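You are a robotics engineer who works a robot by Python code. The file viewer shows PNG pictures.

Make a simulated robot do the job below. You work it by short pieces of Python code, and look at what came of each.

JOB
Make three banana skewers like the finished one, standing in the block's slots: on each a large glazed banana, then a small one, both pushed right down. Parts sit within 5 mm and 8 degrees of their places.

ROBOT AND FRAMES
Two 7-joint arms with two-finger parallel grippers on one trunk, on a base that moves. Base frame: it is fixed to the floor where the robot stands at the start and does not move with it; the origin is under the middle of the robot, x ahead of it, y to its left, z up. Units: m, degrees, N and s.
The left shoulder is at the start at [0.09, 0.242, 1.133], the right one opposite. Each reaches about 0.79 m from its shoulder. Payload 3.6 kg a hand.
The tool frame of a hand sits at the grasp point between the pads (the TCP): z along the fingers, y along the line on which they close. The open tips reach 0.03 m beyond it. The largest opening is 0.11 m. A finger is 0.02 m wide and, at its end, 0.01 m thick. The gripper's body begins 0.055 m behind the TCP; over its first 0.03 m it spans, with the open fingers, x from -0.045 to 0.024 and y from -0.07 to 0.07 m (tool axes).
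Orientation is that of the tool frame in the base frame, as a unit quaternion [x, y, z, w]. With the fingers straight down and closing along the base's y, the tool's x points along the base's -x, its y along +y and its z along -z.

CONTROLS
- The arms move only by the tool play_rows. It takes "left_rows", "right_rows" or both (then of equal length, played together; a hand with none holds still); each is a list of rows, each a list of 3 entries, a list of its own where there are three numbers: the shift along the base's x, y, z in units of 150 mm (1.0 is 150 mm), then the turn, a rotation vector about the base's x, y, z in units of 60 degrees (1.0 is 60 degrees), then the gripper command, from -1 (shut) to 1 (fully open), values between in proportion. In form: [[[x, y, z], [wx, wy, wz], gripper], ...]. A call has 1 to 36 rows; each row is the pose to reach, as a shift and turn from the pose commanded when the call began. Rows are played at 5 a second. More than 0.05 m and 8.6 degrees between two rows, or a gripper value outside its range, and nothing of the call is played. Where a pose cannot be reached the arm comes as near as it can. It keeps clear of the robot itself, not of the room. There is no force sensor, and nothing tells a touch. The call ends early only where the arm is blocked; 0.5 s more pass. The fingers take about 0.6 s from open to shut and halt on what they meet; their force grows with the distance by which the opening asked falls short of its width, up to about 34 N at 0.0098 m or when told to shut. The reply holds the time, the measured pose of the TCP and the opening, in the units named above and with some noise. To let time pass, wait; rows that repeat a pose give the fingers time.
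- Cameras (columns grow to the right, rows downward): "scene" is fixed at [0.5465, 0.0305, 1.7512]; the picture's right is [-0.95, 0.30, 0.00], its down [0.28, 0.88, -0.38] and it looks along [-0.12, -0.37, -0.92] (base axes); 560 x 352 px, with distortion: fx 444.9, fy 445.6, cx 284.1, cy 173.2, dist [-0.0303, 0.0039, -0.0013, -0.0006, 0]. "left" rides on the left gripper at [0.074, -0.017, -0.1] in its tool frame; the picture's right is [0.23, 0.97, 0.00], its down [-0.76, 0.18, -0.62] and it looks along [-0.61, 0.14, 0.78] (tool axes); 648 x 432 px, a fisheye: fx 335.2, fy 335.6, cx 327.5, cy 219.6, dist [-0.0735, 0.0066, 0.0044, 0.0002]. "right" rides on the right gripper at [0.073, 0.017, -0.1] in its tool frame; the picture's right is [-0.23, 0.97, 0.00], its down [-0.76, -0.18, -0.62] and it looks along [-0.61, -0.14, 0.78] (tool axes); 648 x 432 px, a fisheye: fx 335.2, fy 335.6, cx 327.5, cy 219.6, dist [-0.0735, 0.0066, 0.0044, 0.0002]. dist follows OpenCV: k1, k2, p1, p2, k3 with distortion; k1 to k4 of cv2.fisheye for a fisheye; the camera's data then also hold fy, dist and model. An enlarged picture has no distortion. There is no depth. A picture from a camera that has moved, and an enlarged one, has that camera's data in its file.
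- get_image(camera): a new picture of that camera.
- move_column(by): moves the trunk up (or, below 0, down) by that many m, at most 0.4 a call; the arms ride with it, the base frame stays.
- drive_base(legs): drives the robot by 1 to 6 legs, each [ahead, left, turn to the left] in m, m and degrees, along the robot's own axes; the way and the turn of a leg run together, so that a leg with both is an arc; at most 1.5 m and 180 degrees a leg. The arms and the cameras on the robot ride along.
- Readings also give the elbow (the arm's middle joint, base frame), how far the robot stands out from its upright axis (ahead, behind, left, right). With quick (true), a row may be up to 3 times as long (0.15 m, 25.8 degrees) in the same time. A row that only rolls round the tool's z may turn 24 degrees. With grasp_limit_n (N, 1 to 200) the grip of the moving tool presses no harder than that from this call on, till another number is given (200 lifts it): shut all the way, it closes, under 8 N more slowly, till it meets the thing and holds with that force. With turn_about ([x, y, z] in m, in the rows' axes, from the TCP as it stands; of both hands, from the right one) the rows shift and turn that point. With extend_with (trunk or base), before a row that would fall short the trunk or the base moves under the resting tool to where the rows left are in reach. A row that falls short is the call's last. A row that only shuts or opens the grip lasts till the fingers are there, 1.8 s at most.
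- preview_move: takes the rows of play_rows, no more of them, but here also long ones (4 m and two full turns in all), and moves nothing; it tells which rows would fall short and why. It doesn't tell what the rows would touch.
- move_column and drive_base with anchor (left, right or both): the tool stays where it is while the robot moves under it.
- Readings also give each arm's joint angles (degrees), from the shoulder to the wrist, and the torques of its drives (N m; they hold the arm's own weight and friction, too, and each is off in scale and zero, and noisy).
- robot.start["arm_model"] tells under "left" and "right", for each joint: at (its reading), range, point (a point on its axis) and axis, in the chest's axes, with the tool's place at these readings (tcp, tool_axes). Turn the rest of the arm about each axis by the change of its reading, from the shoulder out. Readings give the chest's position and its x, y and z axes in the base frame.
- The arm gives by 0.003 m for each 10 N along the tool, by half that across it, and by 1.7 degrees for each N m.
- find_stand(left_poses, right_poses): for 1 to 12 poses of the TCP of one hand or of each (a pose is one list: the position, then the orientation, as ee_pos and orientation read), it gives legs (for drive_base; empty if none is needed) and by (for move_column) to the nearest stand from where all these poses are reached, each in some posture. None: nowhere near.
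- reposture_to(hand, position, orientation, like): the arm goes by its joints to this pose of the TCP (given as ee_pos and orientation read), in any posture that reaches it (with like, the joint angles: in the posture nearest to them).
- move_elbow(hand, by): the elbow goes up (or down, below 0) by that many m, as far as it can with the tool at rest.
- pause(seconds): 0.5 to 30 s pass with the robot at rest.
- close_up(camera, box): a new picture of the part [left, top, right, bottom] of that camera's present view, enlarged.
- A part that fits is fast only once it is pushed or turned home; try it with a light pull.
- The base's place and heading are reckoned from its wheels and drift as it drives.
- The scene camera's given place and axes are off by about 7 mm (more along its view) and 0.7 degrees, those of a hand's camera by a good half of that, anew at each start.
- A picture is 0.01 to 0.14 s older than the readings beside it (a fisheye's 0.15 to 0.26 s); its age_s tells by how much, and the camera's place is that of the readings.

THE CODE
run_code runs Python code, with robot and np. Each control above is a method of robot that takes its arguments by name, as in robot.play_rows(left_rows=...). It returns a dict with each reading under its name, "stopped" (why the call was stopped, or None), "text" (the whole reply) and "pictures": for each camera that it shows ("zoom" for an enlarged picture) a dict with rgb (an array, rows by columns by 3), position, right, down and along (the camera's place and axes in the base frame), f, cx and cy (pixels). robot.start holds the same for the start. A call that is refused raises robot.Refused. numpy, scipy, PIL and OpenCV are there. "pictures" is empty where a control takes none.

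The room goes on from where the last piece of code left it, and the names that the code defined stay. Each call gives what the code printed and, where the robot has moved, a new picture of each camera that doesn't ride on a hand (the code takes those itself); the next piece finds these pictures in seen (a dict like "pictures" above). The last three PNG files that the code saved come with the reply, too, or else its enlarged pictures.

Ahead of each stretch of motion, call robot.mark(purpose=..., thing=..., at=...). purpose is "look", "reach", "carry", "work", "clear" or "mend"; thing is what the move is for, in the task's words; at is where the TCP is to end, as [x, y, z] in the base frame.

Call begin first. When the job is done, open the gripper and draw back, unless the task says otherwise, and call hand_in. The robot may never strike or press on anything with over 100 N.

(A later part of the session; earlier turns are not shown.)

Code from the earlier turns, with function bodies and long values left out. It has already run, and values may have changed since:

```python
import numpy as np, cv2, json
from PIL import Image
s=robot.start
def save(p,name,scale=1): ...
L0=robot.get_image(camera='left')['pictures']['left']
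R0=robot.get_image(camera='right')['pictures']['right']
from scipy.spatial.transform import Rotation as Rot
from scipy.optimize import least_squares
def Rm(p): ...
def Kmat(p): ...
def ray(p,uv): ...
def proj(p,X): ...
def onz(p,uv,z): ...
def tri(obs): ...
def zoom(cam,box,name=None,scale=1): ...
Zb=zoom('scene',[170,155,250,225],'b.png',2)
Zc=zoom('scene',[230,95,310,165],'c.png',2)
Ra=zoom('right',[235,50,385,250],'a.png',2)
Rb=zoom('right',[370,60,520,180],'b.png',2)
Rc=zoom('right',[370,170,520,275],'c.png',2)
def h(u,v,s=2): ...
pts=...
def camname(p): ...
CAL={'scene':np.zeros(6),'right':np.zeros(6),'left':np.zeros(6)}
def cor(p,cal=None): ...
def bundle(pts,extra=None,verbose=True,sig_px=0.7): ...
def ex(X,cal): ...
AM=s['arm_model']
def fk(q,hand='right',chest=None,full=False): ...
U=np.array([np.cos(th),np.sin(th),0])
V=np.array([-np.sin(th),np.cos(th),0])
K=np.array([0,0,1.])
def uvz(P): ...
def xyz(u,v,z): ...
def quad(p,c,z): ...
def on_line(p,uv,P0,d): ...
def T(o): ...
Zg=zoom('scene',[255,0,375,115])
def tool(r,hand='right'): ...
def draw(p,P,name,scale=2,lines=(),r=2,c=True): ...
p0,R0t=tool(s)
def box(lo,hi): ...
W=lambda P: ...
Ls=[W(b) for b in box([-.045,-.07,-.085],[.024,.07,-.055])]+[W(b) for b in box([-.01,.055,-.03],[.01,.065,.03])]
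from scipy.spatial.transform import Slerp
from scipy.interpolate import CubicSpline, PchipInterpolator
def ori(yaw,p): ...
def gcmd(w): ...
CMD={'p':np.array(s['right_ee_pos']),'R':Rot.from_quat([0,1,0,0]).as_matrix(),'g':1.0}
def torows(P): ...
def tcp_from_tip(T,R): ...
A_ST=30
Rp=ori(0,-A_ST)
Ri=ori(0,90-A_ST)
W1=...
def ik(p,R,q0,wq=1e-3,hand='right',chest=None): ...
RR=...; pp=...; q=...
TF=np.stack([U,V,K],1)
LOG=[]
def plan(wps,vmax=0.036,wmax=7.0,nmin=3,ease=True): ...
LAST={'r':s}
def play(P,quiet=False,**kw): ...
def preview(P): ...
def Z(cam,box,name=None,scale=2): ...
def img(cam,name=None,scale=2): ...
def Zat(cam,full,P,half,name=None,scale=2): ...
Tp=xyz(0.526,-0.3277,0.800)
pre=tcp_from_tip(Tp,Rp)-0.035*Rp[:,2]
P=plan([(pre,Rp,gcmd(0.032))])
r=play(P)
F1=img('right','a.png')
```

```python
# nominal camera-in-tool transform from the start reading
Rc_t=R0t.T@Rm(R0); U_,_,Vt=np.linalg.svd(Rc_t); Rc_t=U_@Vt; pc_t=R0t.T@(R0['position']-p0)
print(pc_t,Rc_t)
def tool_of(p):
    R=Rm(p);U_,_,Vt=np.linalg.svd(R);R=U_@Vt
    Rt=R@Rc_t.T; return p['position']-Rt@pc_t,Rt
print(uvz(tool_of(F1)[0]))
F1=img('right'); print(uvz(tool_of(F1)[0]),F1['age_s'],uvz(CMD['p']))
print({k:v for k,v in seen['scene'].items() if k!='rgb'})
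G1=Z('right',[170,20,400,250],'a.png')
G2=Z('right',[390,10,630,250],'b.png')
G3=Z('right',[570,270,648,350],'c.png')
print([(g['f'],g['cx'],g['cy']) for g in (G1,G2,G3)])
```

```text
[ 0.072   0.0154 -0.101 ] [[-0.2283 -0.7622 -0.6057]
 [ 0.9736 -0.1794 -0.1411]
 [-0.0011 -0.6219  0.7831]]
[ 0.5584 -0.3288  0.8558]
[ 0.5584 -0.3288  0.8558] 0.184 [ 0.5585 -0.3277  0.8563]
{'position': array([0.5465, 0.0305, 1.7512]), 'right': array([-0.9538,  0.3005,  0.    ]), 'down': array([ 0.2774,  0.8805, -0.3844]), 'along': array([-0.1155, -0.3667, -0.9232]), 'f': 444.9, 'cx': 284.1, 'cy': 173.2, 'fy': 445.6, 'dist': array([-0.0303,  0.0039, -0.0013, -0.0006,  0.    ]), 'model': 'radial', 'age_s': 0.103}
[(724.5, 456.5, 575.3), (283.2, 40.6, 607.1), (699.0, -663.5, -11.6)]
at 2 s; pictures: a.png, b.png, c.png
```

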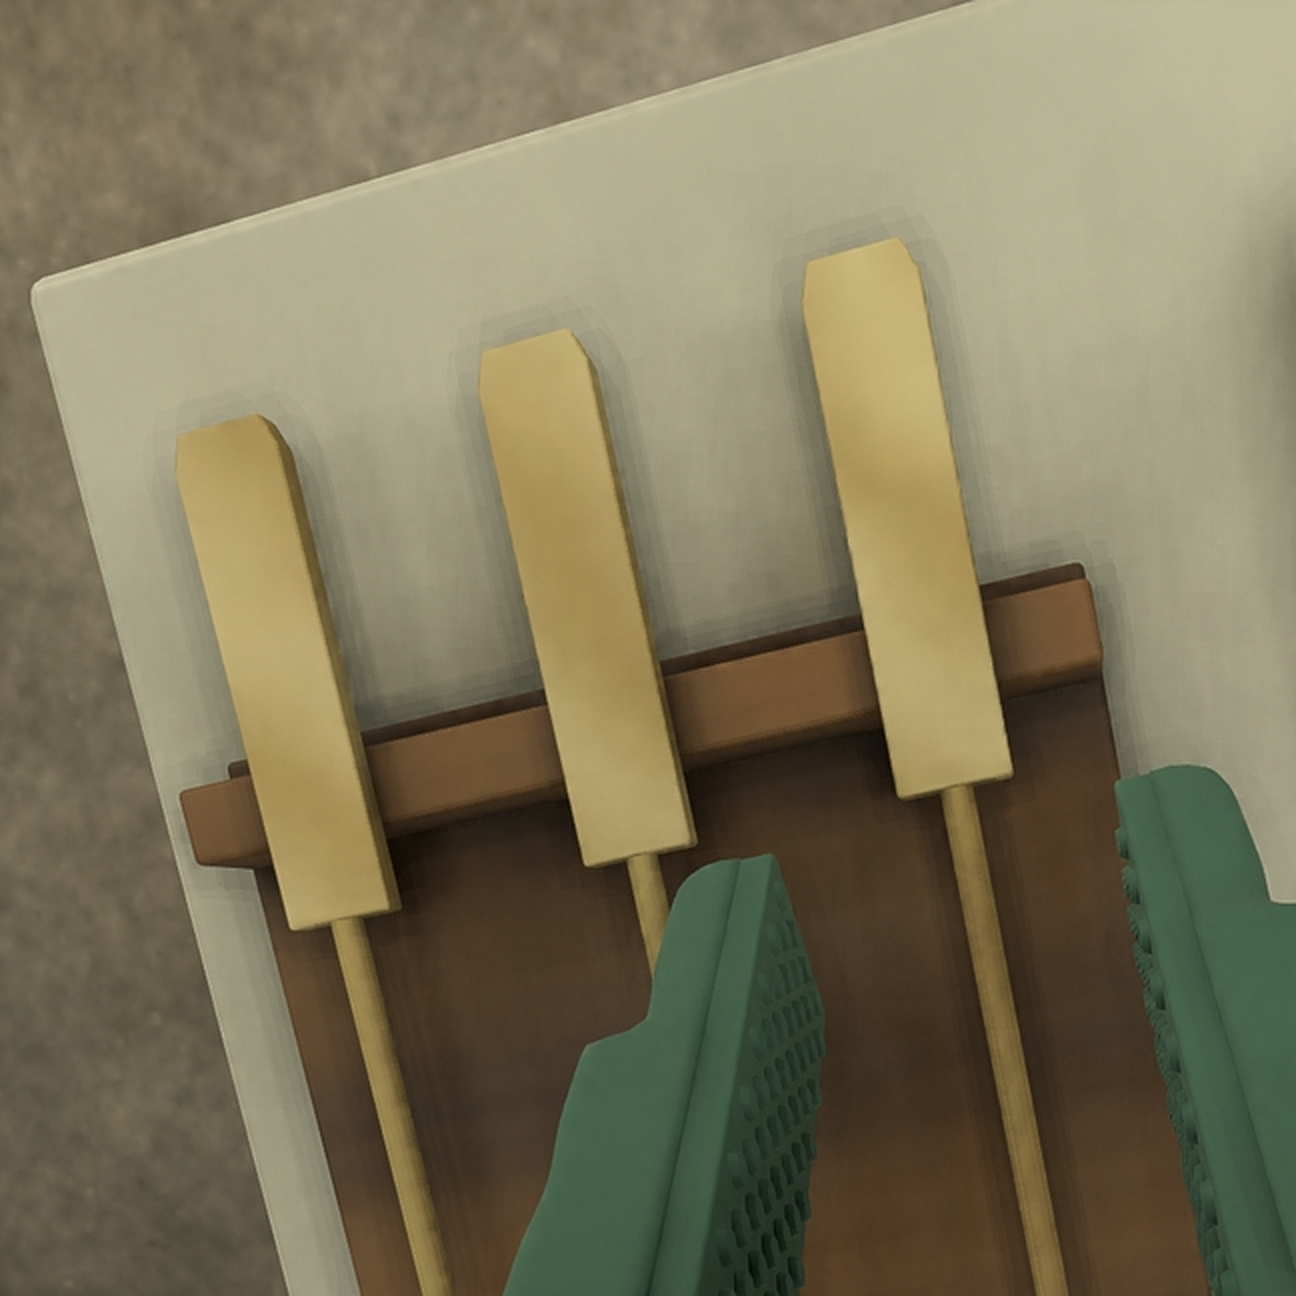

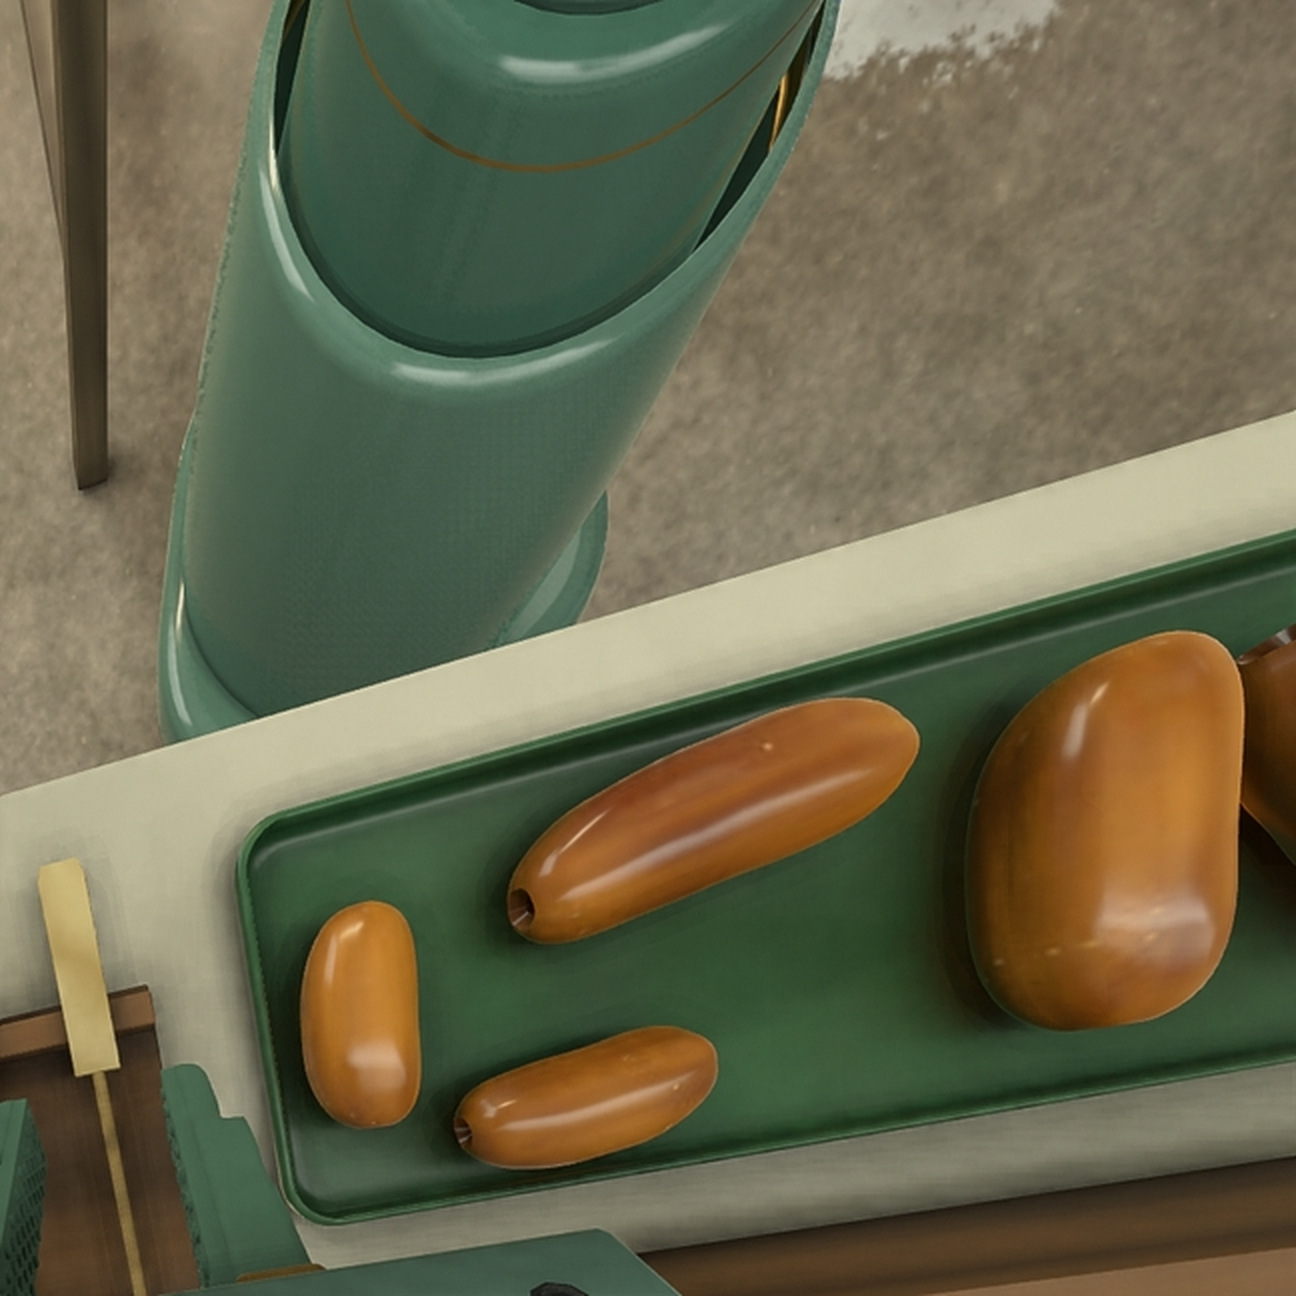

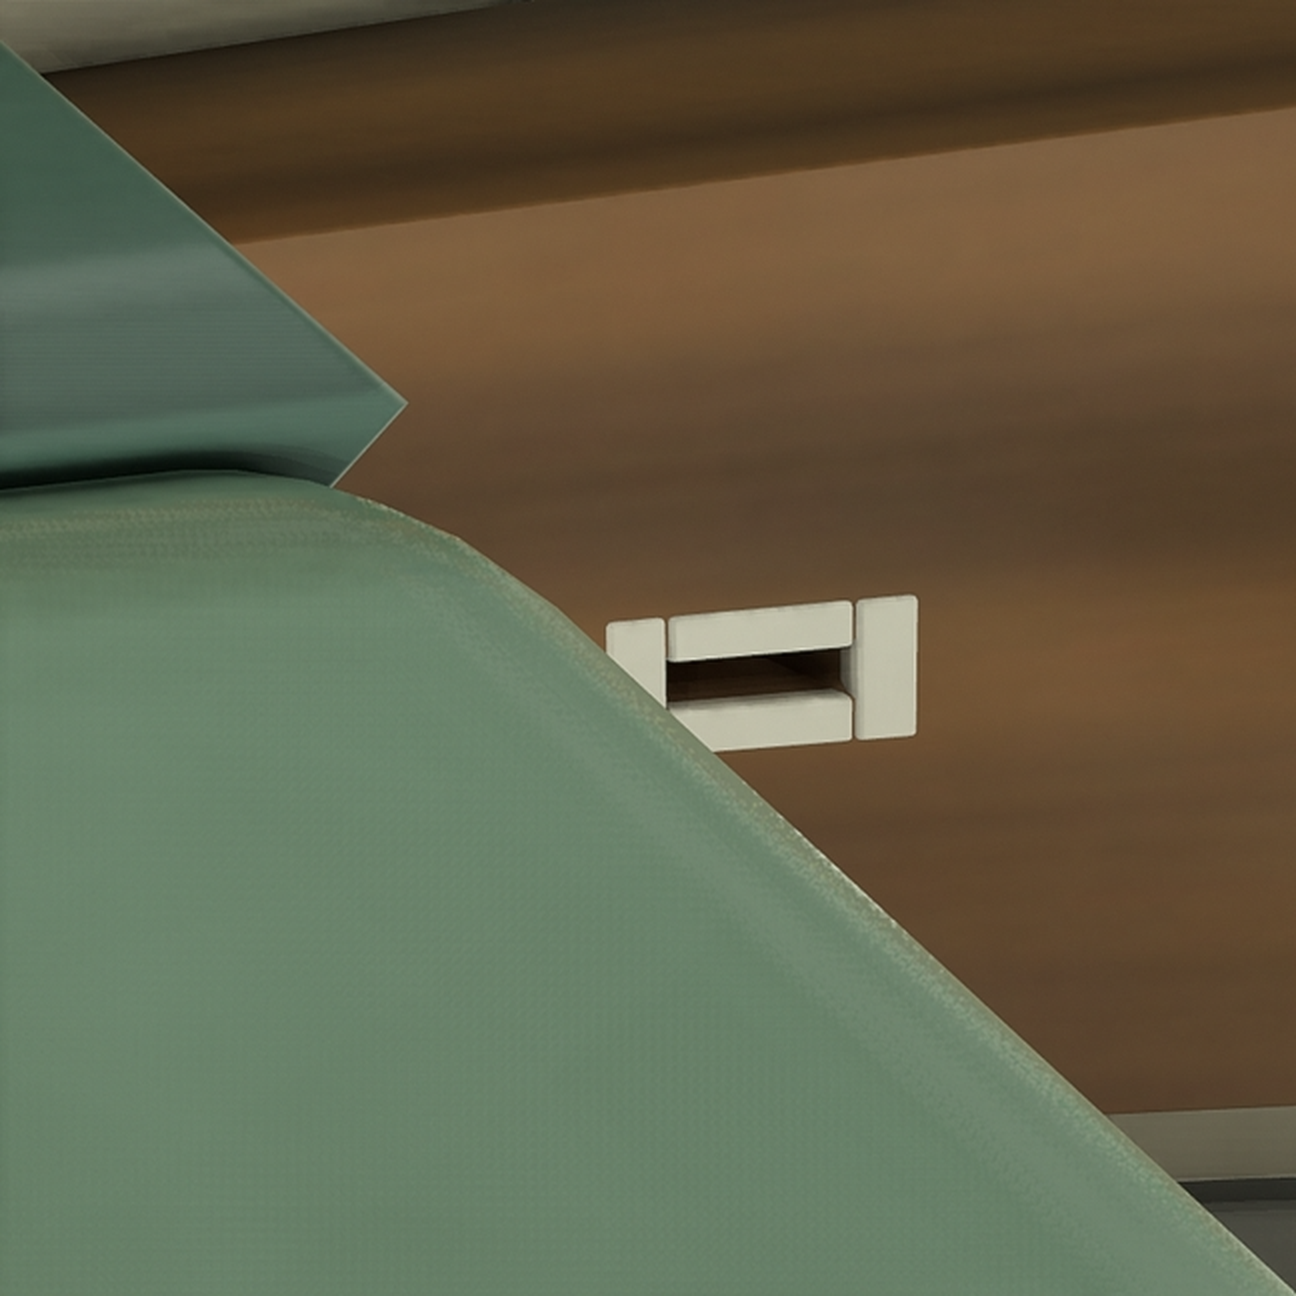

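```python
pts['shA_r'].append((G1,h(288,920)));pts['shA_l'].append((G1,h(390,899)))
pts['shB_r'].append((G1,h(583,859)));pts['shB_l'].append((G1,h(690,837)))
pts['shC_r'].append((G1,h(897,788)));pts['shC_l'].append((G1,h(1011,765)))
pts['endA'].append((G1,h(217.5,424.5)));pts['endB'].append((G1,h(524.5,340)));pts['endC'].append((G1,h(853,249.5)))
pts['s1_mm']=[(Zb,h(530,211)),(Rc,h(294,716)),(G3,h(607,622))]
pts['s1_mp']=[(Zb,h(534,315)),(Rc,h(431,716)),(G3,h(917,595))]
pts['s1_pp']=[(Zb,h(468,320)),(Rc,h(417,776)),(G3,h(916,735))]
pts['rail_near_r'].append((G1,h(181,792)))
pts['rail_near_l_far']=[(Zc,h(547,553)),(Ra,h(958,498)),(G1,h(1101,657))]
pts['L1_hole_m']=[(Rb,h(534,703)),(G2,h(522,908))]
pts['S2_hole_m']=[(Rb,h(356,997)),(G2,h(463,1131))]
pts['table_corner']=[(Zc,h(842,85)),(G1,h(34,286))]
cal,X=bundle(pts,ex); CAL.update(cal)
for k in X: print(k,uvz(X[k]))
# finger tip corners seen in G1 (inner, camera side)
tp,tR=tool_of(G1)
for uv,sg in (((774,854),-1),((1116,781),1)):
    q=cor(G1); d=tR.T@ray(q,h(*uv)); o=tR.T@(q['position']-tp); print(sg,o+d*(0.03-o[2])/d[2])
```

```text
scene [29.2166  1.1051 59.5734] [ 0.0021 -1.4358 -0.5047]
right [ 0.9961  6.2772 23.0629] [ 2.0905  0.1649 -0.9404]
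left [-12.6263 -19.1241  22.4205] [-0.2003  0.5772 -0.199 ]
tipA [ 0.593  -0.5442  0.7885] [[0.5, -0.1], [0.0, 0.6], [0.2, 0.1]]
tipB [ 0.6006 -0.5065  0.7887] [[0.4, 0.4], [-0.5, 0.4], [0.1, 0.3]]
tipC [ 0.6082 -0.4687  0.7888] [[0.1, 0.8], [-0.6, 0.1], [-0.3, -0.1]]
shA_r [ 0.4291 -0.5168  0.7889] [[-0.1, -0.5], [2.6, -0.5], [-0.3, -1.8], [-0.2, 0.6]]
shA_l [ 0.4318 -0.504   0.7889] [[0.1, -0.7], [2.4, -0.6], [2.0, 0.7], [-1.3, 0.2]]
shB_r [ 0.4371 -0.4795  0.7889] [[-1.6, -0.2], [-0.3, 0.2], [0.3, -0.7], [0.1, -0.6]]
shB_l [ 0.4399 -0.4666  0.789 ] [[-1.4, 0.0], [-1.1, 0.3], [1.4, 0.9], [0.0, -1.2]]
shC_r [ 0.4449 -0.442   0.7891] [[-1.8, 0.5], [-3.4, -0.2], [-0.3, -0.6], [0.8, -0.5]]
shC_l [ 0.4477 -0.4292  0.789 ] [[-2.0, 0.4], [-4.4, 0.2], [0.7, 0.5], [0.3, -1.2]]
endA [ 0.373  -0.4998  0.7871] [[1.5, -2.1], [-0.1, 0.5], [0.7, 0.0]]
endB [ 0.3809 -0.4617  0.7872] [[0.6, 0.1], [-2.7, 0.8], [0.8, -0.4]]
endC [ 0.3888 -0.4236  0.7874] [[0.2, 1.4], [-5.0, 0.7], [0.3, -0.4]]
slot1 [ 0.594  -0.3656  0.8254] [[-1.3, -0.1], [0.3, -1.7], [-1.1, 0.8]]
slot2 [ 0.6077 -0.2985  0.8258] [[-1.6, -0.0], [0.0, -1.9]]
blk_near_r_top [ 0.5393 -0.3994  0.8252] [[-1.8, -0.3], [0.5, -2.1], [-3.8, 0.9]]
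blk_far_r_top [ 0.6309 -0.419   0.8246] [[0.2, -0.8], [0.6, 0.4]]
blk_near_r_bot [ 0.5391 -0.3994  0.7727] [[0.7, 0.1], [0.2, 1.1], [-0.6, -0.3]]
blk_near_l_top [ 0.5966 -0.1116  0.8251] [[-0.5, -0.1], [-0.0, 0.1]]
blk_near_l_bot [ 0.5973 -0.112   0.7736] [[0.1, 0.2], [0.2, -0.8]]
rack_base_nl [ 0.4255 -0.4106  0.7721] [[1.7, 2.8], [-0.7, 0.9], [-1.2, 0.3]]
rail_far_l [ 0.5689 -0.441   0.7883] [[0.5, 0.4], [-0.4, 0.5]]
rail_near_r [ 0.4072 -0.5262  0.7822] [[-0.5, -0.6], [0.9, -0.9], [-0.2, 0.3]]
s1_mm [ 0.5603 -0.3515  0.865 ] [[53.6, -0.2], [101.9, 4.2], [-0.4, 0.2]]
s1_mp [ 0.5679 -0.3319  0.8609] [[46.0, -0.3], [95.6, 4.4], [-0.4, 0.2]]
s1_pp [ 0.5775 -0.3338  0.8605] [[54.9, -0.2], [95.5, -1.8], [-0.3, 1.4]]
rail_near_l_far [ 0.4399 -0.415   0.7835] [[-1.5, 1.5], [-5.8, 0.4], [0.2, -1.1]]
L1_hole_m [ 0.4546 -0.3117  0.782 ] [[-1.1, -0.7], [4.6, 0.5]]
S2_hole_m [ 0.5062 -0.3429  0.7776] [[-1.1, -0.7], [3.7, 0.6]]
table_corner [ 0.3359 -0.5224  0.7692] [[-0.1, -1.3], [0.5, -0.1]]
tipA [ 0.698  -0.4007  0.7885]
tipB [ 0.6972 -0.3622  0.7887]
tipC [ 0.6963 -0.3237  0.7888]
shA_r [ 0.5321 -0.4099  0.7889]
shA_l [ 0.532  -0.3968  0.7889]
shB_r [ 0.5318 -0.3718  0.7889]
shB_l [ 0.5317 -0.3586  0.789 ]
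shC_r [ 0.5312 -0.3335  0.7891]
shC_l [ 0.531  -0.3203  0.789 ]
endA [ 0.4736 -0.4056  0.7871]
endB [ 0.473  -0.3667  0.7872]
endC [ 0.4724 -0.3279  0.7874]
slot1 [ 0.6598 -0.2262  0.8254]
slot2 [ 0.6584 -0.1577  0.8258]
blk_near_r_top [ 0.6139 -0.2711  0.8252]
blk_far_r_top [ 0.7075 -0.2702  0.8246]
blk_near_r_bot [ 0.6137 -0.2712  0.7727]
blk_near_l_top [0.6065 0.0221 0.8251]
blk_near_l_bot [0.6073 0.022  0.7736]
rack_base_nl [ 0.5053 -0.3071  0.7721]
rail_far_l [ 0.6519 -0.3053  0.7883]
rail_near_r [ 0.5129 -0.4239  0.7822]
s1_mm [ 0.6238 -0.2198  0.865 ]
s1_mp [ 0.6269 -0.1991  0.8609]
s1_pp [ 0.6367 -0.1988  0.8605]
rail_near_l_far [ 0.5203 -0.3082  0.7835]
L1_hole_m [ 0.5119 -0.2042  0.782 ]
S2_hole_m [ 0.5692 -0.2234  0.7776]
table_corner [ 0.4424 -0.4359  0.7692]
-1 [ 0.003  -0.0121  0.03  ]
1 [0.0033 0.0178 0.03  ]
at 2 s; pictures: none, as the robot has not moved
```

```python
for k in ('s1_mm','s1_mp','s1_pp'): pts[k]=pts[k][:2]
pts['s2_mm']=[(Zb,h(537,517)),(Rc,h(697,716)),(G3,h(607,622))]
pts['s2_mp']=[(Zb,h(540,625)),(Rc,h(834,716)),(G3,h(917,595))]
pts['s2_pp']=[(Zb,h(473,631)),(Rc,h(810,776)),(G3,h(916,735))]
for c in CAL: CAL[c]=np.zeros(6)
cal,X=bundle(pts,ex); CAL.update(cal)
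for k in X: print(k,uvz(X[k]))
for uv,sg in (((774,854),-1),((1116,781),1)):
    q=cor(G1); d=tR.T@ray(q,h(*uv)); o=tR.T@(q['position']-tp); print(sg,o+d*(0.03-o[2])/d[2])
```

```text
scene [ 0.8388  0.9305 -8.0294] [0.1075 0.196  0.4612]
right [-2.4463  4.2428  0.8044] [ 0.1736 -0.1856 -0.0879]
left [ 4.935   0.3514 -1.4023] [-0.2351  0.2467  0.5815]
tipA [ 0.598  -0.5545  0.8009] [[0.0, -0.0], [0.0, -0.0], [0.0, 0.1]]
tipB [ 0.6069 -0.5155  0.8009] [[0.1, 0.1], [-0.2, 0.0], [0.0, 0.3]]
tipC [ 0.6158 -0.4762  0.8009] [[-0.1, 0.1], [0.0, -0.1], [-0.3, -0.1]]
shA_r [ 0.4259 -0.5222  0.8026] [[0.4, -0.3], [0.8, -0.4], [-1.0, -1.8], [0.3, 0.9]]
shA_l [ 0.4289 -0.5088  0.8026] [[0.9, -0.6], [1.6, -0.5], [1.5, 0.7], [-1.0, 0.6]]
shB_r [ 0.4349 -0.4834  0.8025] [[-0.1, -0.3], [0.7, -0.0], [-0.1, -0.8], [-0.1, 0.1]]
shB_l [ 0.438  -0.4699  0.8025] [[0.2, -0.4], [0.6, 0.1], [1.1, 0.9], [-0.6, -0.0]]
shC_r [ 0.4437 -0.4441  0.8027] [[0.6, -0.2], [0.3, -0.5], [-0.5, -0.6], [0.2, 0.8]]
shC_l [ 0.4468 -0.4307  0.8026] [[0.6, -0.4], [0.3, -0.1], [0.6, 0.5], [-0.1, 0.2]]
endA [ 0.3685 -0.5027  0.8013] [[-0.4, -0.5], [-0.3, 0.0], [0.4, -0.3]]
endB [ 0.3773 -0.4635  0.8011] [[-0.7, 0.4], [-0.5, 0.0], [0.1, -0.3]]
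endC [ 0.3862 -0.4242  0.8012] [[-0.4, 0.4], [-0.2, 0.0], [-0.1, -0.2]]
slot1 [ 0.6043 -0.3687  0.8359] [[0.0, 0.2], [-0.3, -0.1], [0.6, -0.0]]
slot2 [ 0.6205 -0.2982  0.836 ] [[0.2, 0.6], [-0.4, -0.0]]
blk_near_r_top [ 0.5454 -0.4033  0.8354] [[0.1, 0.1], [0.2, 0.1], [-1.5, -0.1]]
blk_far_r_top [ 0.6422 -0.4253  0.8356] [[0.2, 0.0], [-0.0, 0.3]]
blk_near_r_bot [ 0.5452 -0.4032  0.7814] [[-0.2, -0.4], [0.3, 0.1], [0.3, -0.6]]
blk_near_l_top [ 0.6145 -0.1011  0.8355] [[0.1, -0.3], [0.1, 0.3]]
blk_near_l_bot [ 0.6145 -0.1012  0.7816] [[-0.1, 0.2], [0.0, -0.2]]
rack_base_nl [ 0.425  -0.4129  0.7827] [[-0.0, 0.7], [-0.2, -0.2], [-1.0, 0.5]]
rail_far_l [ 0.5755 -0.447   0.7986] [[0.3, 0.3], [-0.3, 0.3]]
rail_near_r [ 0.4035 -0.5308  0.797 ] [[-1.5, 0.2], [-0.3, -0.0], [0.1, -0.6]]
s1_mm [ 0.5944 -0.3793  0.8361] [[0.1, 0.1], [-0.1, 0.1]]
s1_mp [ 0.5999 -0.3551  0.836 ] [[-0.4, -0.4], [0.3, -0.3]]
s1_pp [ 0.614  -0.3583  0.8361] [[-0.2, -0.1], [0.1, -0.1]]
rail_near_l_far [ 0.4391 -0.4159  0.7974] [[0.4, 0.0], [-0.3, 0.1], [0.2, 0.1]]
L1_hole_m [ 0.4545 -0.3134  0.7987] [[-0.1, -0.1], [0.1, 0.0]]
S2_hole_m [ 0.5066 -0.3456  0.796 ] [[0.3, 0.2], [-0.5, -0.1]]
table_corner [ 0.3257 -0.5297  0.7751] [[0.0, 0.4], [-0.2, 0.1]]
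s2_mm [ 0.6107 -0.3087  0.8361] [[0.1, 0.2], [-0.3, 0.2], [0.0, -0.1]]
s2_mp [ 0.6163 -0.2848  0.8361] [[-0.3, 0.1], [-0.5, 0.3], [0.1, -0.4]]
s2_pp [ 0.6303 -0.288   0.8362] [[-0.2, -0.1], [0.1, 0.2], [0.0, -0.2]]
tipA [ 0.7052 -0.4097  0.8009]
tipB [ 0.7053 -0.3696  0.8009]
tipC [ 0.7054 -0.3293  0.8009]
shA_r [ 0.5302 -0.4159  0.8026]
shA_l [ 0.5302 -0.4022  0.8026]
shB_r [ 0.5304 -0.376   0.8025]
shB_l [ 0.5305 -0.3622  0.8025]
shC_r [ 0.5304 -0.3358  0.8027]
shC_l [ 0.5305 -0.3221  0.8026]
endA [ 0.4699 -0.4095  0.8013]
endB [ 0.4699 -0.3693  0.8011]
endC [ 0.47   -0.329   0.8012]
slot1 [ 0.6705 -0.227   0.8359]
slot2 [ 0.6708 -0.1546  0.836 ]
blk_near_r_top [ 0.6207 -0.2736  0.8354]
blk_far_r_top [ 0.72   -0.2738  0.8356]
blk_near_r_bot [ 0.6205 -0.2736  0.7814]
blk_near_l_top [0.6217 0.0363 0.8355]
blk_near_l_bot [0.6217 0.0362 0.7816]
rack_base_nl [ 0.5053 -0.3095  0.7827]
rail_far_l [ 0.6596 -0.3096  0.7986]
rail_near_r [ 0.5102 -0.4292  0.797 ]
s1_mm [ 0.6632 -0.2395  0.8361]
s1_mp [ 0.6633 -0.2147  0.836 ]
s1_pp [ 0.6777 -0.2147  0.8361]
rail_near_l_far [ 0.5197 -0.3093  0.7974]
L1_hole_m [ 0.5122 -0.2059  0.7987]
S2_hole_m [ 0.5702 -0.2259  0.796 ]
table_corner [ 0.4341 -0.4452  0.7751]
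s2_mm [ 0.6636 -0.167   0.8361]
s2_mp [ 0.6638 -0.1425  0.8361]
s2_pp [ 0.6781 -0.1425  0.8362]
-1 [ 0.007  -0.0171  0.03  ]
1 [0.0068 0.0175 0.03  ]
at 2 s; pictures: none, as the robot has not moved
```

```python
print(LAST['r']['text'])
for p in (R0,G1):
    pass
print('rel start',R0t.T@(R0['position']-p0))
p1,R1=tool(LAST['r']); print('rel 2',R1.T@(G1['position']-p1), 'rel cmd',CMD['R'].T@(G1['position']-CMD['p']))
print(np.degrees(Rot.from_matrix(R1.T@tool_of(G1)[1]).as_rotvec()))
pl,Rl=tool(s,'left'); print('rel left',Rl.T@(L0['position']-pl))
print(Rc_t, Rl.T@Rm(L0))
```

```text
time_s: 2.1
left_ee_pos: [0.3474, -0.0368, 1.0413]
left_orientation: [0.0, 1.0, 0.001, 0.0]
left_grip_width: 0.11
left_joint angles: [128.0, 6.6, -95.0, 110.3, -94.2, 95.4, -108.5]
left_joint torques: [11.15, 2.64, 6.59, -2.58, -0.02, -0.12, -0.08]
left_elbow: [0.3731, 0.2488, 1.2722]
right_ee_pos: [0.4735, -0.4446, 0.8548]
right_orientation: [0.108, 0.96, 0.029, -0.257]
right_grip_width: 0.0322
right_joint angles: [77.9, 54.5, -72.0, 64.6, 146.9, -144.3, 80.1]
right_joint torques: [18.37, 3.21, 4.95, 0.71, 0.25, -0.07, -0.1]
right_elbow: [0.2807, -0.4815, 1.0615]
right joints allow a turn about the tool's z of: [120.0, -260.0]
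trunk travel left (down, up): [-0.25, 0.513]
robot x, y, heading: [0.0019, 0.0038, 0.2]
stands out: [0.626, 0.27, 0.309, 0.549]
chest position: [0.0707, -0.0009, 1.1366]
chest axes: [[0.9806, 0.0, -0.1959], [0.0001, 1.0, 0.0003], [0.1959, -0.0003, 0.9806]]
rel start [ 0.072   0.0154 -0.101 ]
rel 2 [ 0.0734  0.0166 -0.1013] rel cmd [ 0.0717  0.0146 -0.1005]
[ 0.2293  0.031  -0.1238]
rel left [ 0.0735 -0.0188 -0.101 ]
[[-0.2283 -0.7622 -0.6057]
 [ 0.9736 -0.1794 -0.1411]
 [-0.0011 -0.6219  0.7831]] [[ 0.2291 -0.7605 -0.6075]
 [ 0.9734  0.1779  0.1444]
 [-0.0017 -0.6244  0.7811]]
at 2 s; pictures: none, as the robot has not moved
```

```python
pts.pop('table_corner',None)
pc_t=np.array([0.073,0.017,-0.1])
def key(p): return (p['cam'],)+tuple(np.round(p['position'],4))
STOP={}
def cor(p,cal=None,stop=None):
    c=(cal or CAL)[p['cam']]+(STOP if stop is None else stop).get(key(p),0); q=dict(p)
    if '_R' not in p:
        U_,_,Vt=np.linalg.svd(Rm(p)); p['_R']=U_@Vt
    R=p['_R']
    q['position']=p['position']+R@c[:3]
    R2=R@Rot.from_rotvec(c[3:]).as_matrix()
    q['right'],q['down'],q['along']=R2.T
    return q
FING=[(Ra,h(105,829),1,-1,0.11),(Ra,h(204,1027),-1,-1,0.11),(Rb,h(624,768),1,1,0.11),(Rb,h(615,1028),-1,1,0.11),(G1,h(774,854),1,-1,0.0322),(G1,h(1116,781),1,1,0.0322)]
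FP=np.array([0.01,0.0005,0.,0.,0.])  # half width, pad relief, tool offset xyz against nominal
def bundle(pts,extra=None,verbose=True,sig_px=0.6,show=None):
    global FP
    names=list(pts); X0=np.array([tri([(cor(p),uv) for p,uv in pts[n]])[0] for n in names])
    cams=['scene','right','left']
    stops=sorted({key(p) for n in names for p,_ in pts[n] if p['cam']=='right'})
    sg={'scene':np.r_[.005,.005,.008,[np.radians(.5)]*3],'right':np.r_[[.003]*3,[np.radians(.35)]*3],'left':np.r_[[.003]*3,[np.radians(.35)]*3]}
    ss=np.r_[[.0004]*3,[np.radians(.08)]*3]; n0=23+6*len(stops)
    bypic={}
    for i,n in enumerate(names):
        for p,uv in pts[n]: bypic.setdefault(id(p),(p,[],[])); bypic[id(p)][1].append(i); bypic[id(p)][2].append(uv)
    def un(x): return {c:x[6*i:6*i+6] for i,c in enumerate(cams)},x[18:23],{k:x[23+6*i:29+6*i] for i,k in enumerate(stops)},x[n0:].reshape(-1,3)
    def fres(cal,fp):
        r=[]
        for p,uv,sx,sy,w in FING:
            tp,tR=tool_of(p); r+=list(proj(cor(p,cal,{}),tp+tR@(np.array([sx*fp[0],sy*(w/2+fp[1]),0.03])+fp[2:]))-uv)
        return np.array(r)
    def f(x):
        cal,fp,st,X=un(x); r=[]
        for p,idx,uv in bypic.values(): r+=list(((proj(cor(p,cal,st),X[idx])-np.array(uv))/sig_px).ravel())
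        for c in cams: r+=list(cal[c]/sg[c])
        for k in stops: r+=list(st[k]/ss)
        r+=list(fres(cal,fp)/1.5)+list((fp-[0.01,0.0005,0,0,0])/[0.0007,0.0007,0.0007,0.0007,0.001])
        if extra: r+=list(extra(dict(zip(names,X)),cal))
        return np.array(r)
    sol=least_squares(f,np.r_[np.concatenate([CAL[c] for c in cams]),FP,np.concatenate([STOP.get(k,np.zeros(6)) for k in stops]),X0.ravel()],x_scale=1e-3,loss='soft_l1',f_scale=2,max_nfev=60)
    cal,FP,st,X=un(sol.x); X=dict(zip(names,X)); CAL.update(cal); STOP.update(st)
    if verbose:
        for c in cams: print(c,cal[c][:3]*1000,np.degrees(cal[c][3:]))
        for k in stops: print(k[1:],st[k][:3]*1000,np.degrees(st[k][3:]))
        print('finger',FP*1000,np.round(fres(cal,FP),1))
        for n in (show or names): print(n,uvz(X[n]),[np.round(proj(cor(p),X[n])-uv,1).tolist() for p,uv in pts[n]])
    return cal,X
cal,X=bundle(pts,ex)
print(uvz(tool_of(G1)[0]),uvz(CMD['p']))
```

```text
scene [ 2.7903  0.8398 -1.2707] [0.2393 0.1513 0.2281]
right [-4.0638  3.1821  2.0238] [ 0.2112 -0.2069 -0.3576]
left [ 1.918  -2.0001 -0.9056] [-0.0655  0.285   0.4413]
(np.float64(0.2978), np.float64(-0.4163), np.float64(1.1578)) [ 0.0661 -0.1087  0.0854] [0.0166 0.039  0.0237]
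(np.float64(0.4645), np.float64(-0.4255), np.float64(0.9792)) [-0.0827  0.1312 -0.1147] [-0.0015 -0.0609 -0.0119]
finger [ 9.6205  0.8835  0.1526  0.1733 -0.1985] [ 0.2  0.7  0.5 -0.4  0.1 -1.2 -0.1  0.3 -0.6  0.4 -0.3  0.6]
tipA [ 0.7033 -0.4106  0.8007] [[0.0, -0.1], [-0.0, -0.1], [0.1, 0.2]]
tipB [ 0.7033 -0.3707  0.8007] [[0.1, 0.1], [-0.1, -0.0], [0.1, 0.4]]
tipC [ 0.7032 -0.3307  0.8006] [[-0.1, 0.1], [0.1, -0.1], [-0.3, 0.0]]
shA_r [ 0.5293 -0.4176  0.8025] [[0.4, -0.3], [0.6, -0.3], [-0.9, -1.7], [0.3, 0.8]]
shA_l [ 0.5293 -0.4039  0.8025] [[0.8, -0.5], [1.5, -0.5], [1.6, 0.8], [-1.0, 0.6]]
shB_r [ 0.5294 -0.3778  0.8024] [[-0.2, -0.2], [0.5, 0.0], [-0.0, -0.7], [-0.1, 0.1]]
shB_l [ 0.5295 -0.3641  0.8024] [[0.2, -0.3], [0.5, 0.1], [1.1, 0.9], [-0.6, -0.1]]
shC_r [ 0.5292 -0.3378  0.8026] [[0.6, -0.1], [0.3, -0.4], [-0.5, -0.6], [0.2, 0.7]]
shC_l [ 0.5292 -0.3241  0.8025] [[0.6, -0.4], [0.2, -0.0], [0.5, 0.5], [-0.1, 0.2]]
endA [ 0.4693 -0.4114  0.8013] [[-0.4, -0.5], [-0.6, 0.1], [0.6, -0.4]]
endB [ 0.4691 -0.3714  0.8012] [[-0.6, 0.5], [-0.7, 0.1], [0.2, -0.4]]
endC [ 0.4691 -0.3313  0.8012] [[-0.3, 0.5], [-0.4, 0.1], [0.0, -0.2]]
slot1 [ 0.6682 -0.2289  0.8354] [[0.0, 0.1], [-0.2, -0.0], [0.5, -0.1]]
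slot2 [ 0.6681 -0.157   0.8354] [[0.2, 0.4], [-0.3, 0.1]]
blk_near_r_top [ 0.6188 -0.2755  0.8349] [[0.0, 0.2], [0.1, 0.0], [-1.5, -0.2]]
blk_far_r_top [ 0.7175 -0.2753  0.835 ] [[0.2, -0.0], [0.0, 0.2]]
blk_near_r_bot [ 0.6185 -0.2756  0.7812] [[-0.3, -0.3], [0.3, 0.1], [0.3, -0.7]]
blk_near_l_top [0.6185 0.0329 0.835 ] [[0.1, -0.3], [0.1, 0.2]]
blk_near_l_bot [0.6184 0.0327 0.7815] [[-0.1, 0.2], [-0.0, -0.2]]
rack_base_nl [ 0.5041 -0.3117  0.7827] [[0.0, 0.8], [-0.2, -0.1], [-1.1, 0.5]]
rail_far_l [ 0.6576 -0.3113  0.7984] [[0.3, 0.3], [-0.3, 0.3]]
rail_near_r [ 0.5095 -0.4309  0.797 ] [[-1.6, 0.3], [-0.5, 0.1], [0.1, -0.6]]
s1_mm [ 0.661  -0.2414  0.8356] [[0.1, 0.1], [-0.1, 0.1]]
s1_mp [ 0.6609 -0.2167  0.8354] [[-0.5, -0.4], [0.3, -0.4]]
s1_pp [ 0.6753 -0.2166  0.8355] [[-0.2, -0.2], [0.1, -0.2]]
rail_near_l_far [ 0.5185 -0.3114  0.7973] [[0.4, 0.1], [-0.4, 0.2], [0.2, 0.0]]
L1_hole_m [ 0.5106 -0.2087  0.7985] [[-0.1, -0.1], [0.2, 0.1]]
S2_hole_m [ 0.5683 -0.2283  0.7958] [[0.3, 0.2], [-0.5, -0.1]]
s2_mm [ 0.661  -0.1693  0.8354] [[0.2, 0.1], [-0.1, 0.1], [0.0, 0.0]]
s2_mp [ 0.661  -0.1449  0.8353] [[-0.2, 0.1], [-0.3, 0.2], [0.1, -0.2]]
s2_pp [ 0.6754 -0.1449  0.8354] [[-0.1, -0.2], [0.3, 0.1], [-0.0, -0.0]]
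[ 0.5598 -0.3303  0.8561] [ 0.5585 -0.3277  0.8563]
at 2 s; pictures: none, as the robot has not moved
```

```python
OFF={'p':np.zeros(3),'R':np.eye(3)}
def sync(name=None):
    F=img('right',name); tp,tR=tool_of(F)
    OFF['p']=tp-CMD['p']; OFF['R']=tR@CMD['R'].T
    print('tool',uvz(tp),'off mm',np.round(uvz(OFF['p'])*1000,1),'rot',np.round(np.degrees(TF.T@Rot.from_matrix(OFF['R']).as_rotvec()),2))
    return F
def C(p,R,w,v=None):
    t=(p-OFF['p'],OFF['R'].T@R,gcmd(w))
    return t if v is None else t+(v,)
def hold(w,n=1): return [(CMD['p'].copy(),CMD['R'].copy(),gcmd(w))]*n
sync()
Tp=xyz(0.527,-0.331,0.796)
g=C(tcp_from_tip(Tp,Rp),Rp,0.030,0.015)
P=plan([g]); P+=[(g[0],g[1],g[2])]+[(g[0],g[1],-1.0)]
r=play(P)
F2=sync('a.png')
H1=Zat('right',F2,xyz(0.51,-0.331,0.80),90,'b.png')
```

```text
tool [ 0.5598 -0.3303  0.8561] off mm [ 1.3 -2.6 -0.2] rot [-0.13  0.01  0.07]
rows 7 stopped None t 4.0 uvz [ 0.5423 -0.3286  0.8233] err mm [ 1.7 -0.2  1.2] rot err [-0.05 -0.12  0.13] w 0.0128
  q [71.4, 56.2, -69.0, 68.8, 140.5, -137.3, 76.2] tau [17.42, 4.0, 4.39, 0.64, 0.47, -0.24, -0.01] elbow [0.2659, -0.4874, 1.0445] chest [0.071, -0.0008, 1.1365]
tool [ 0.5414 -0.3302  0.8224] off mm [ 0.7 -1.9  0.3] rot [-0.05 -0.16  0.22]
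at 4 s; pictures: scene, a.png, b.png
```

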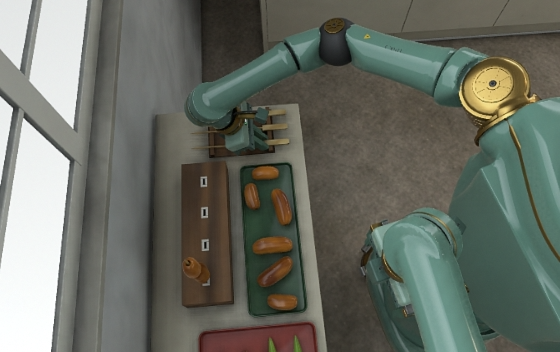

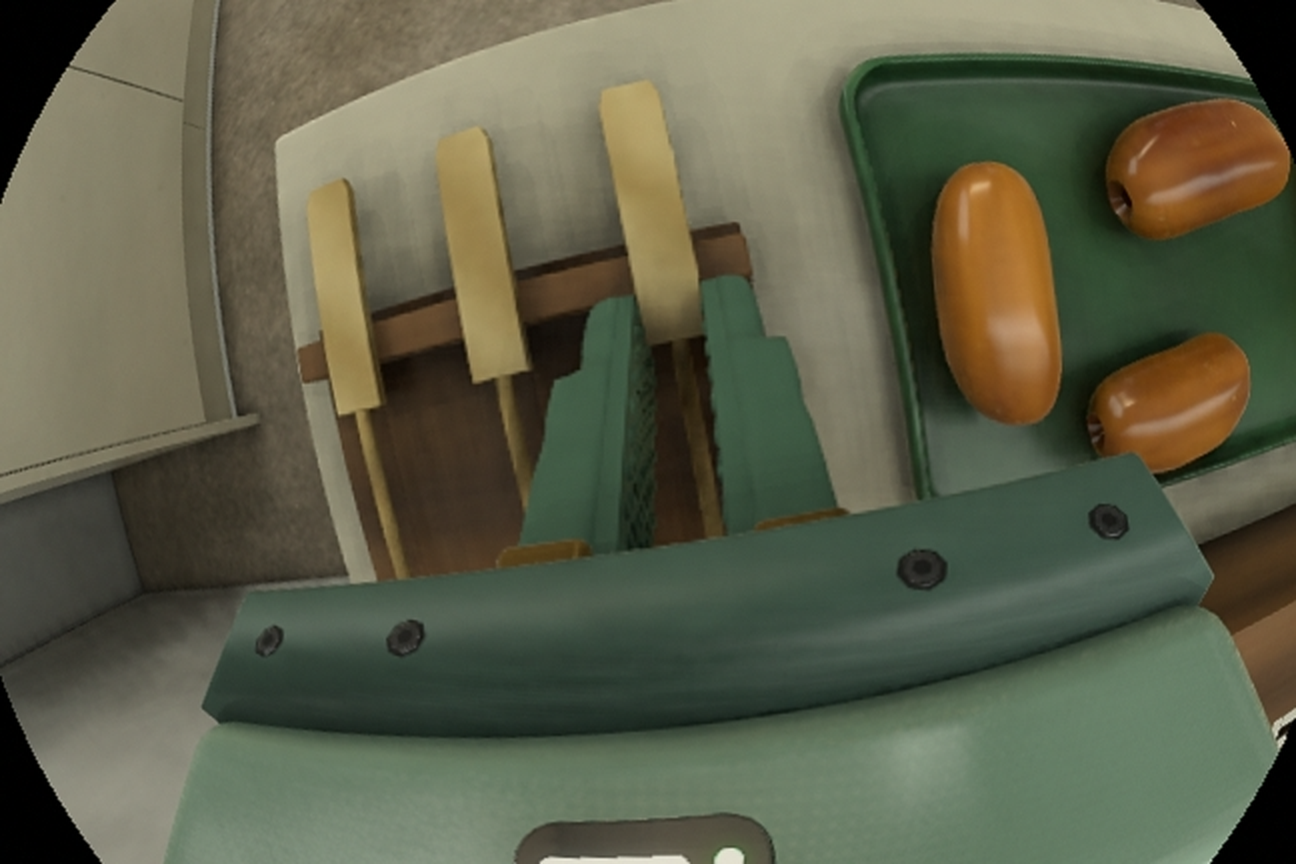

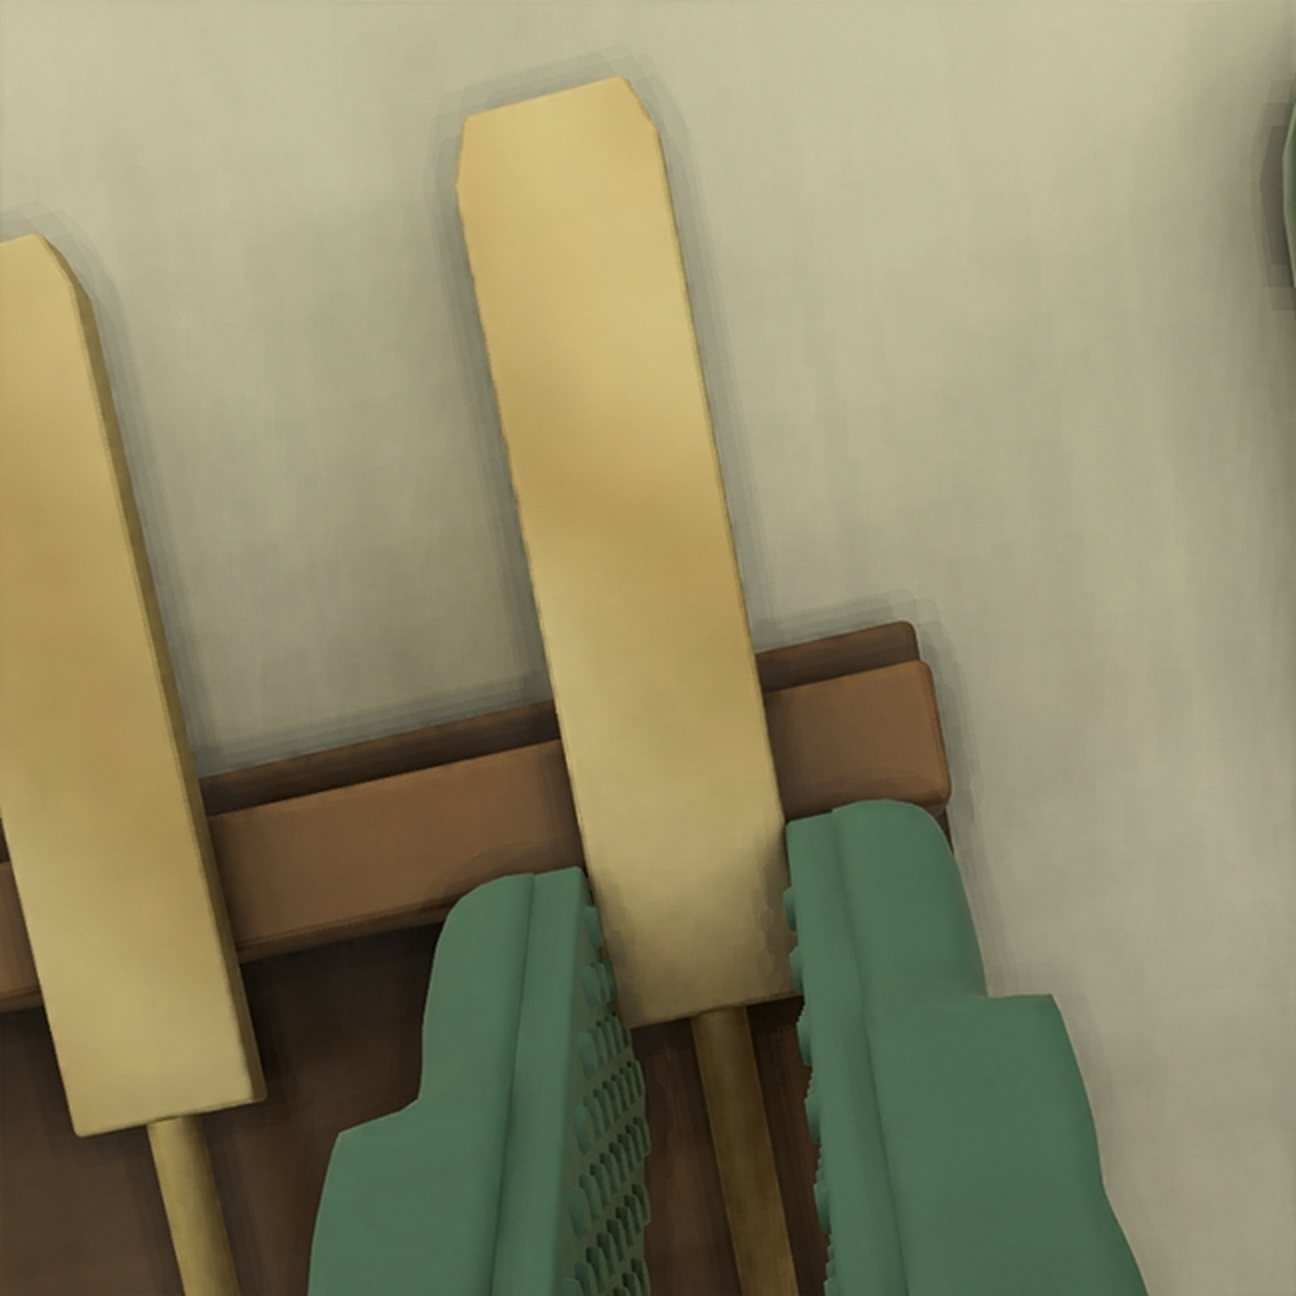

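```python
H2=Z('right',[415,20,560,250],'a.png')
H3=Z('right',[535,40,648,130],'b.png')
H4=Z('right',[530,155,640,245],'c.png')
print(quad(H1,[(543,95)],0.8012),quad(H1,[(717,1003)],0.8025),quad(H1,[(456,184),(657,130)],0.8025))
```

```text
[ 0.4686 -0.33    0.8012] [ 0.529  -0.3297  0.8025] [[ 0.4731 -0.3367  0.8025]
 [ 0.473  -0.323   0.8025]]
at 4 s; pictures: a.png, b.png, c.png
```

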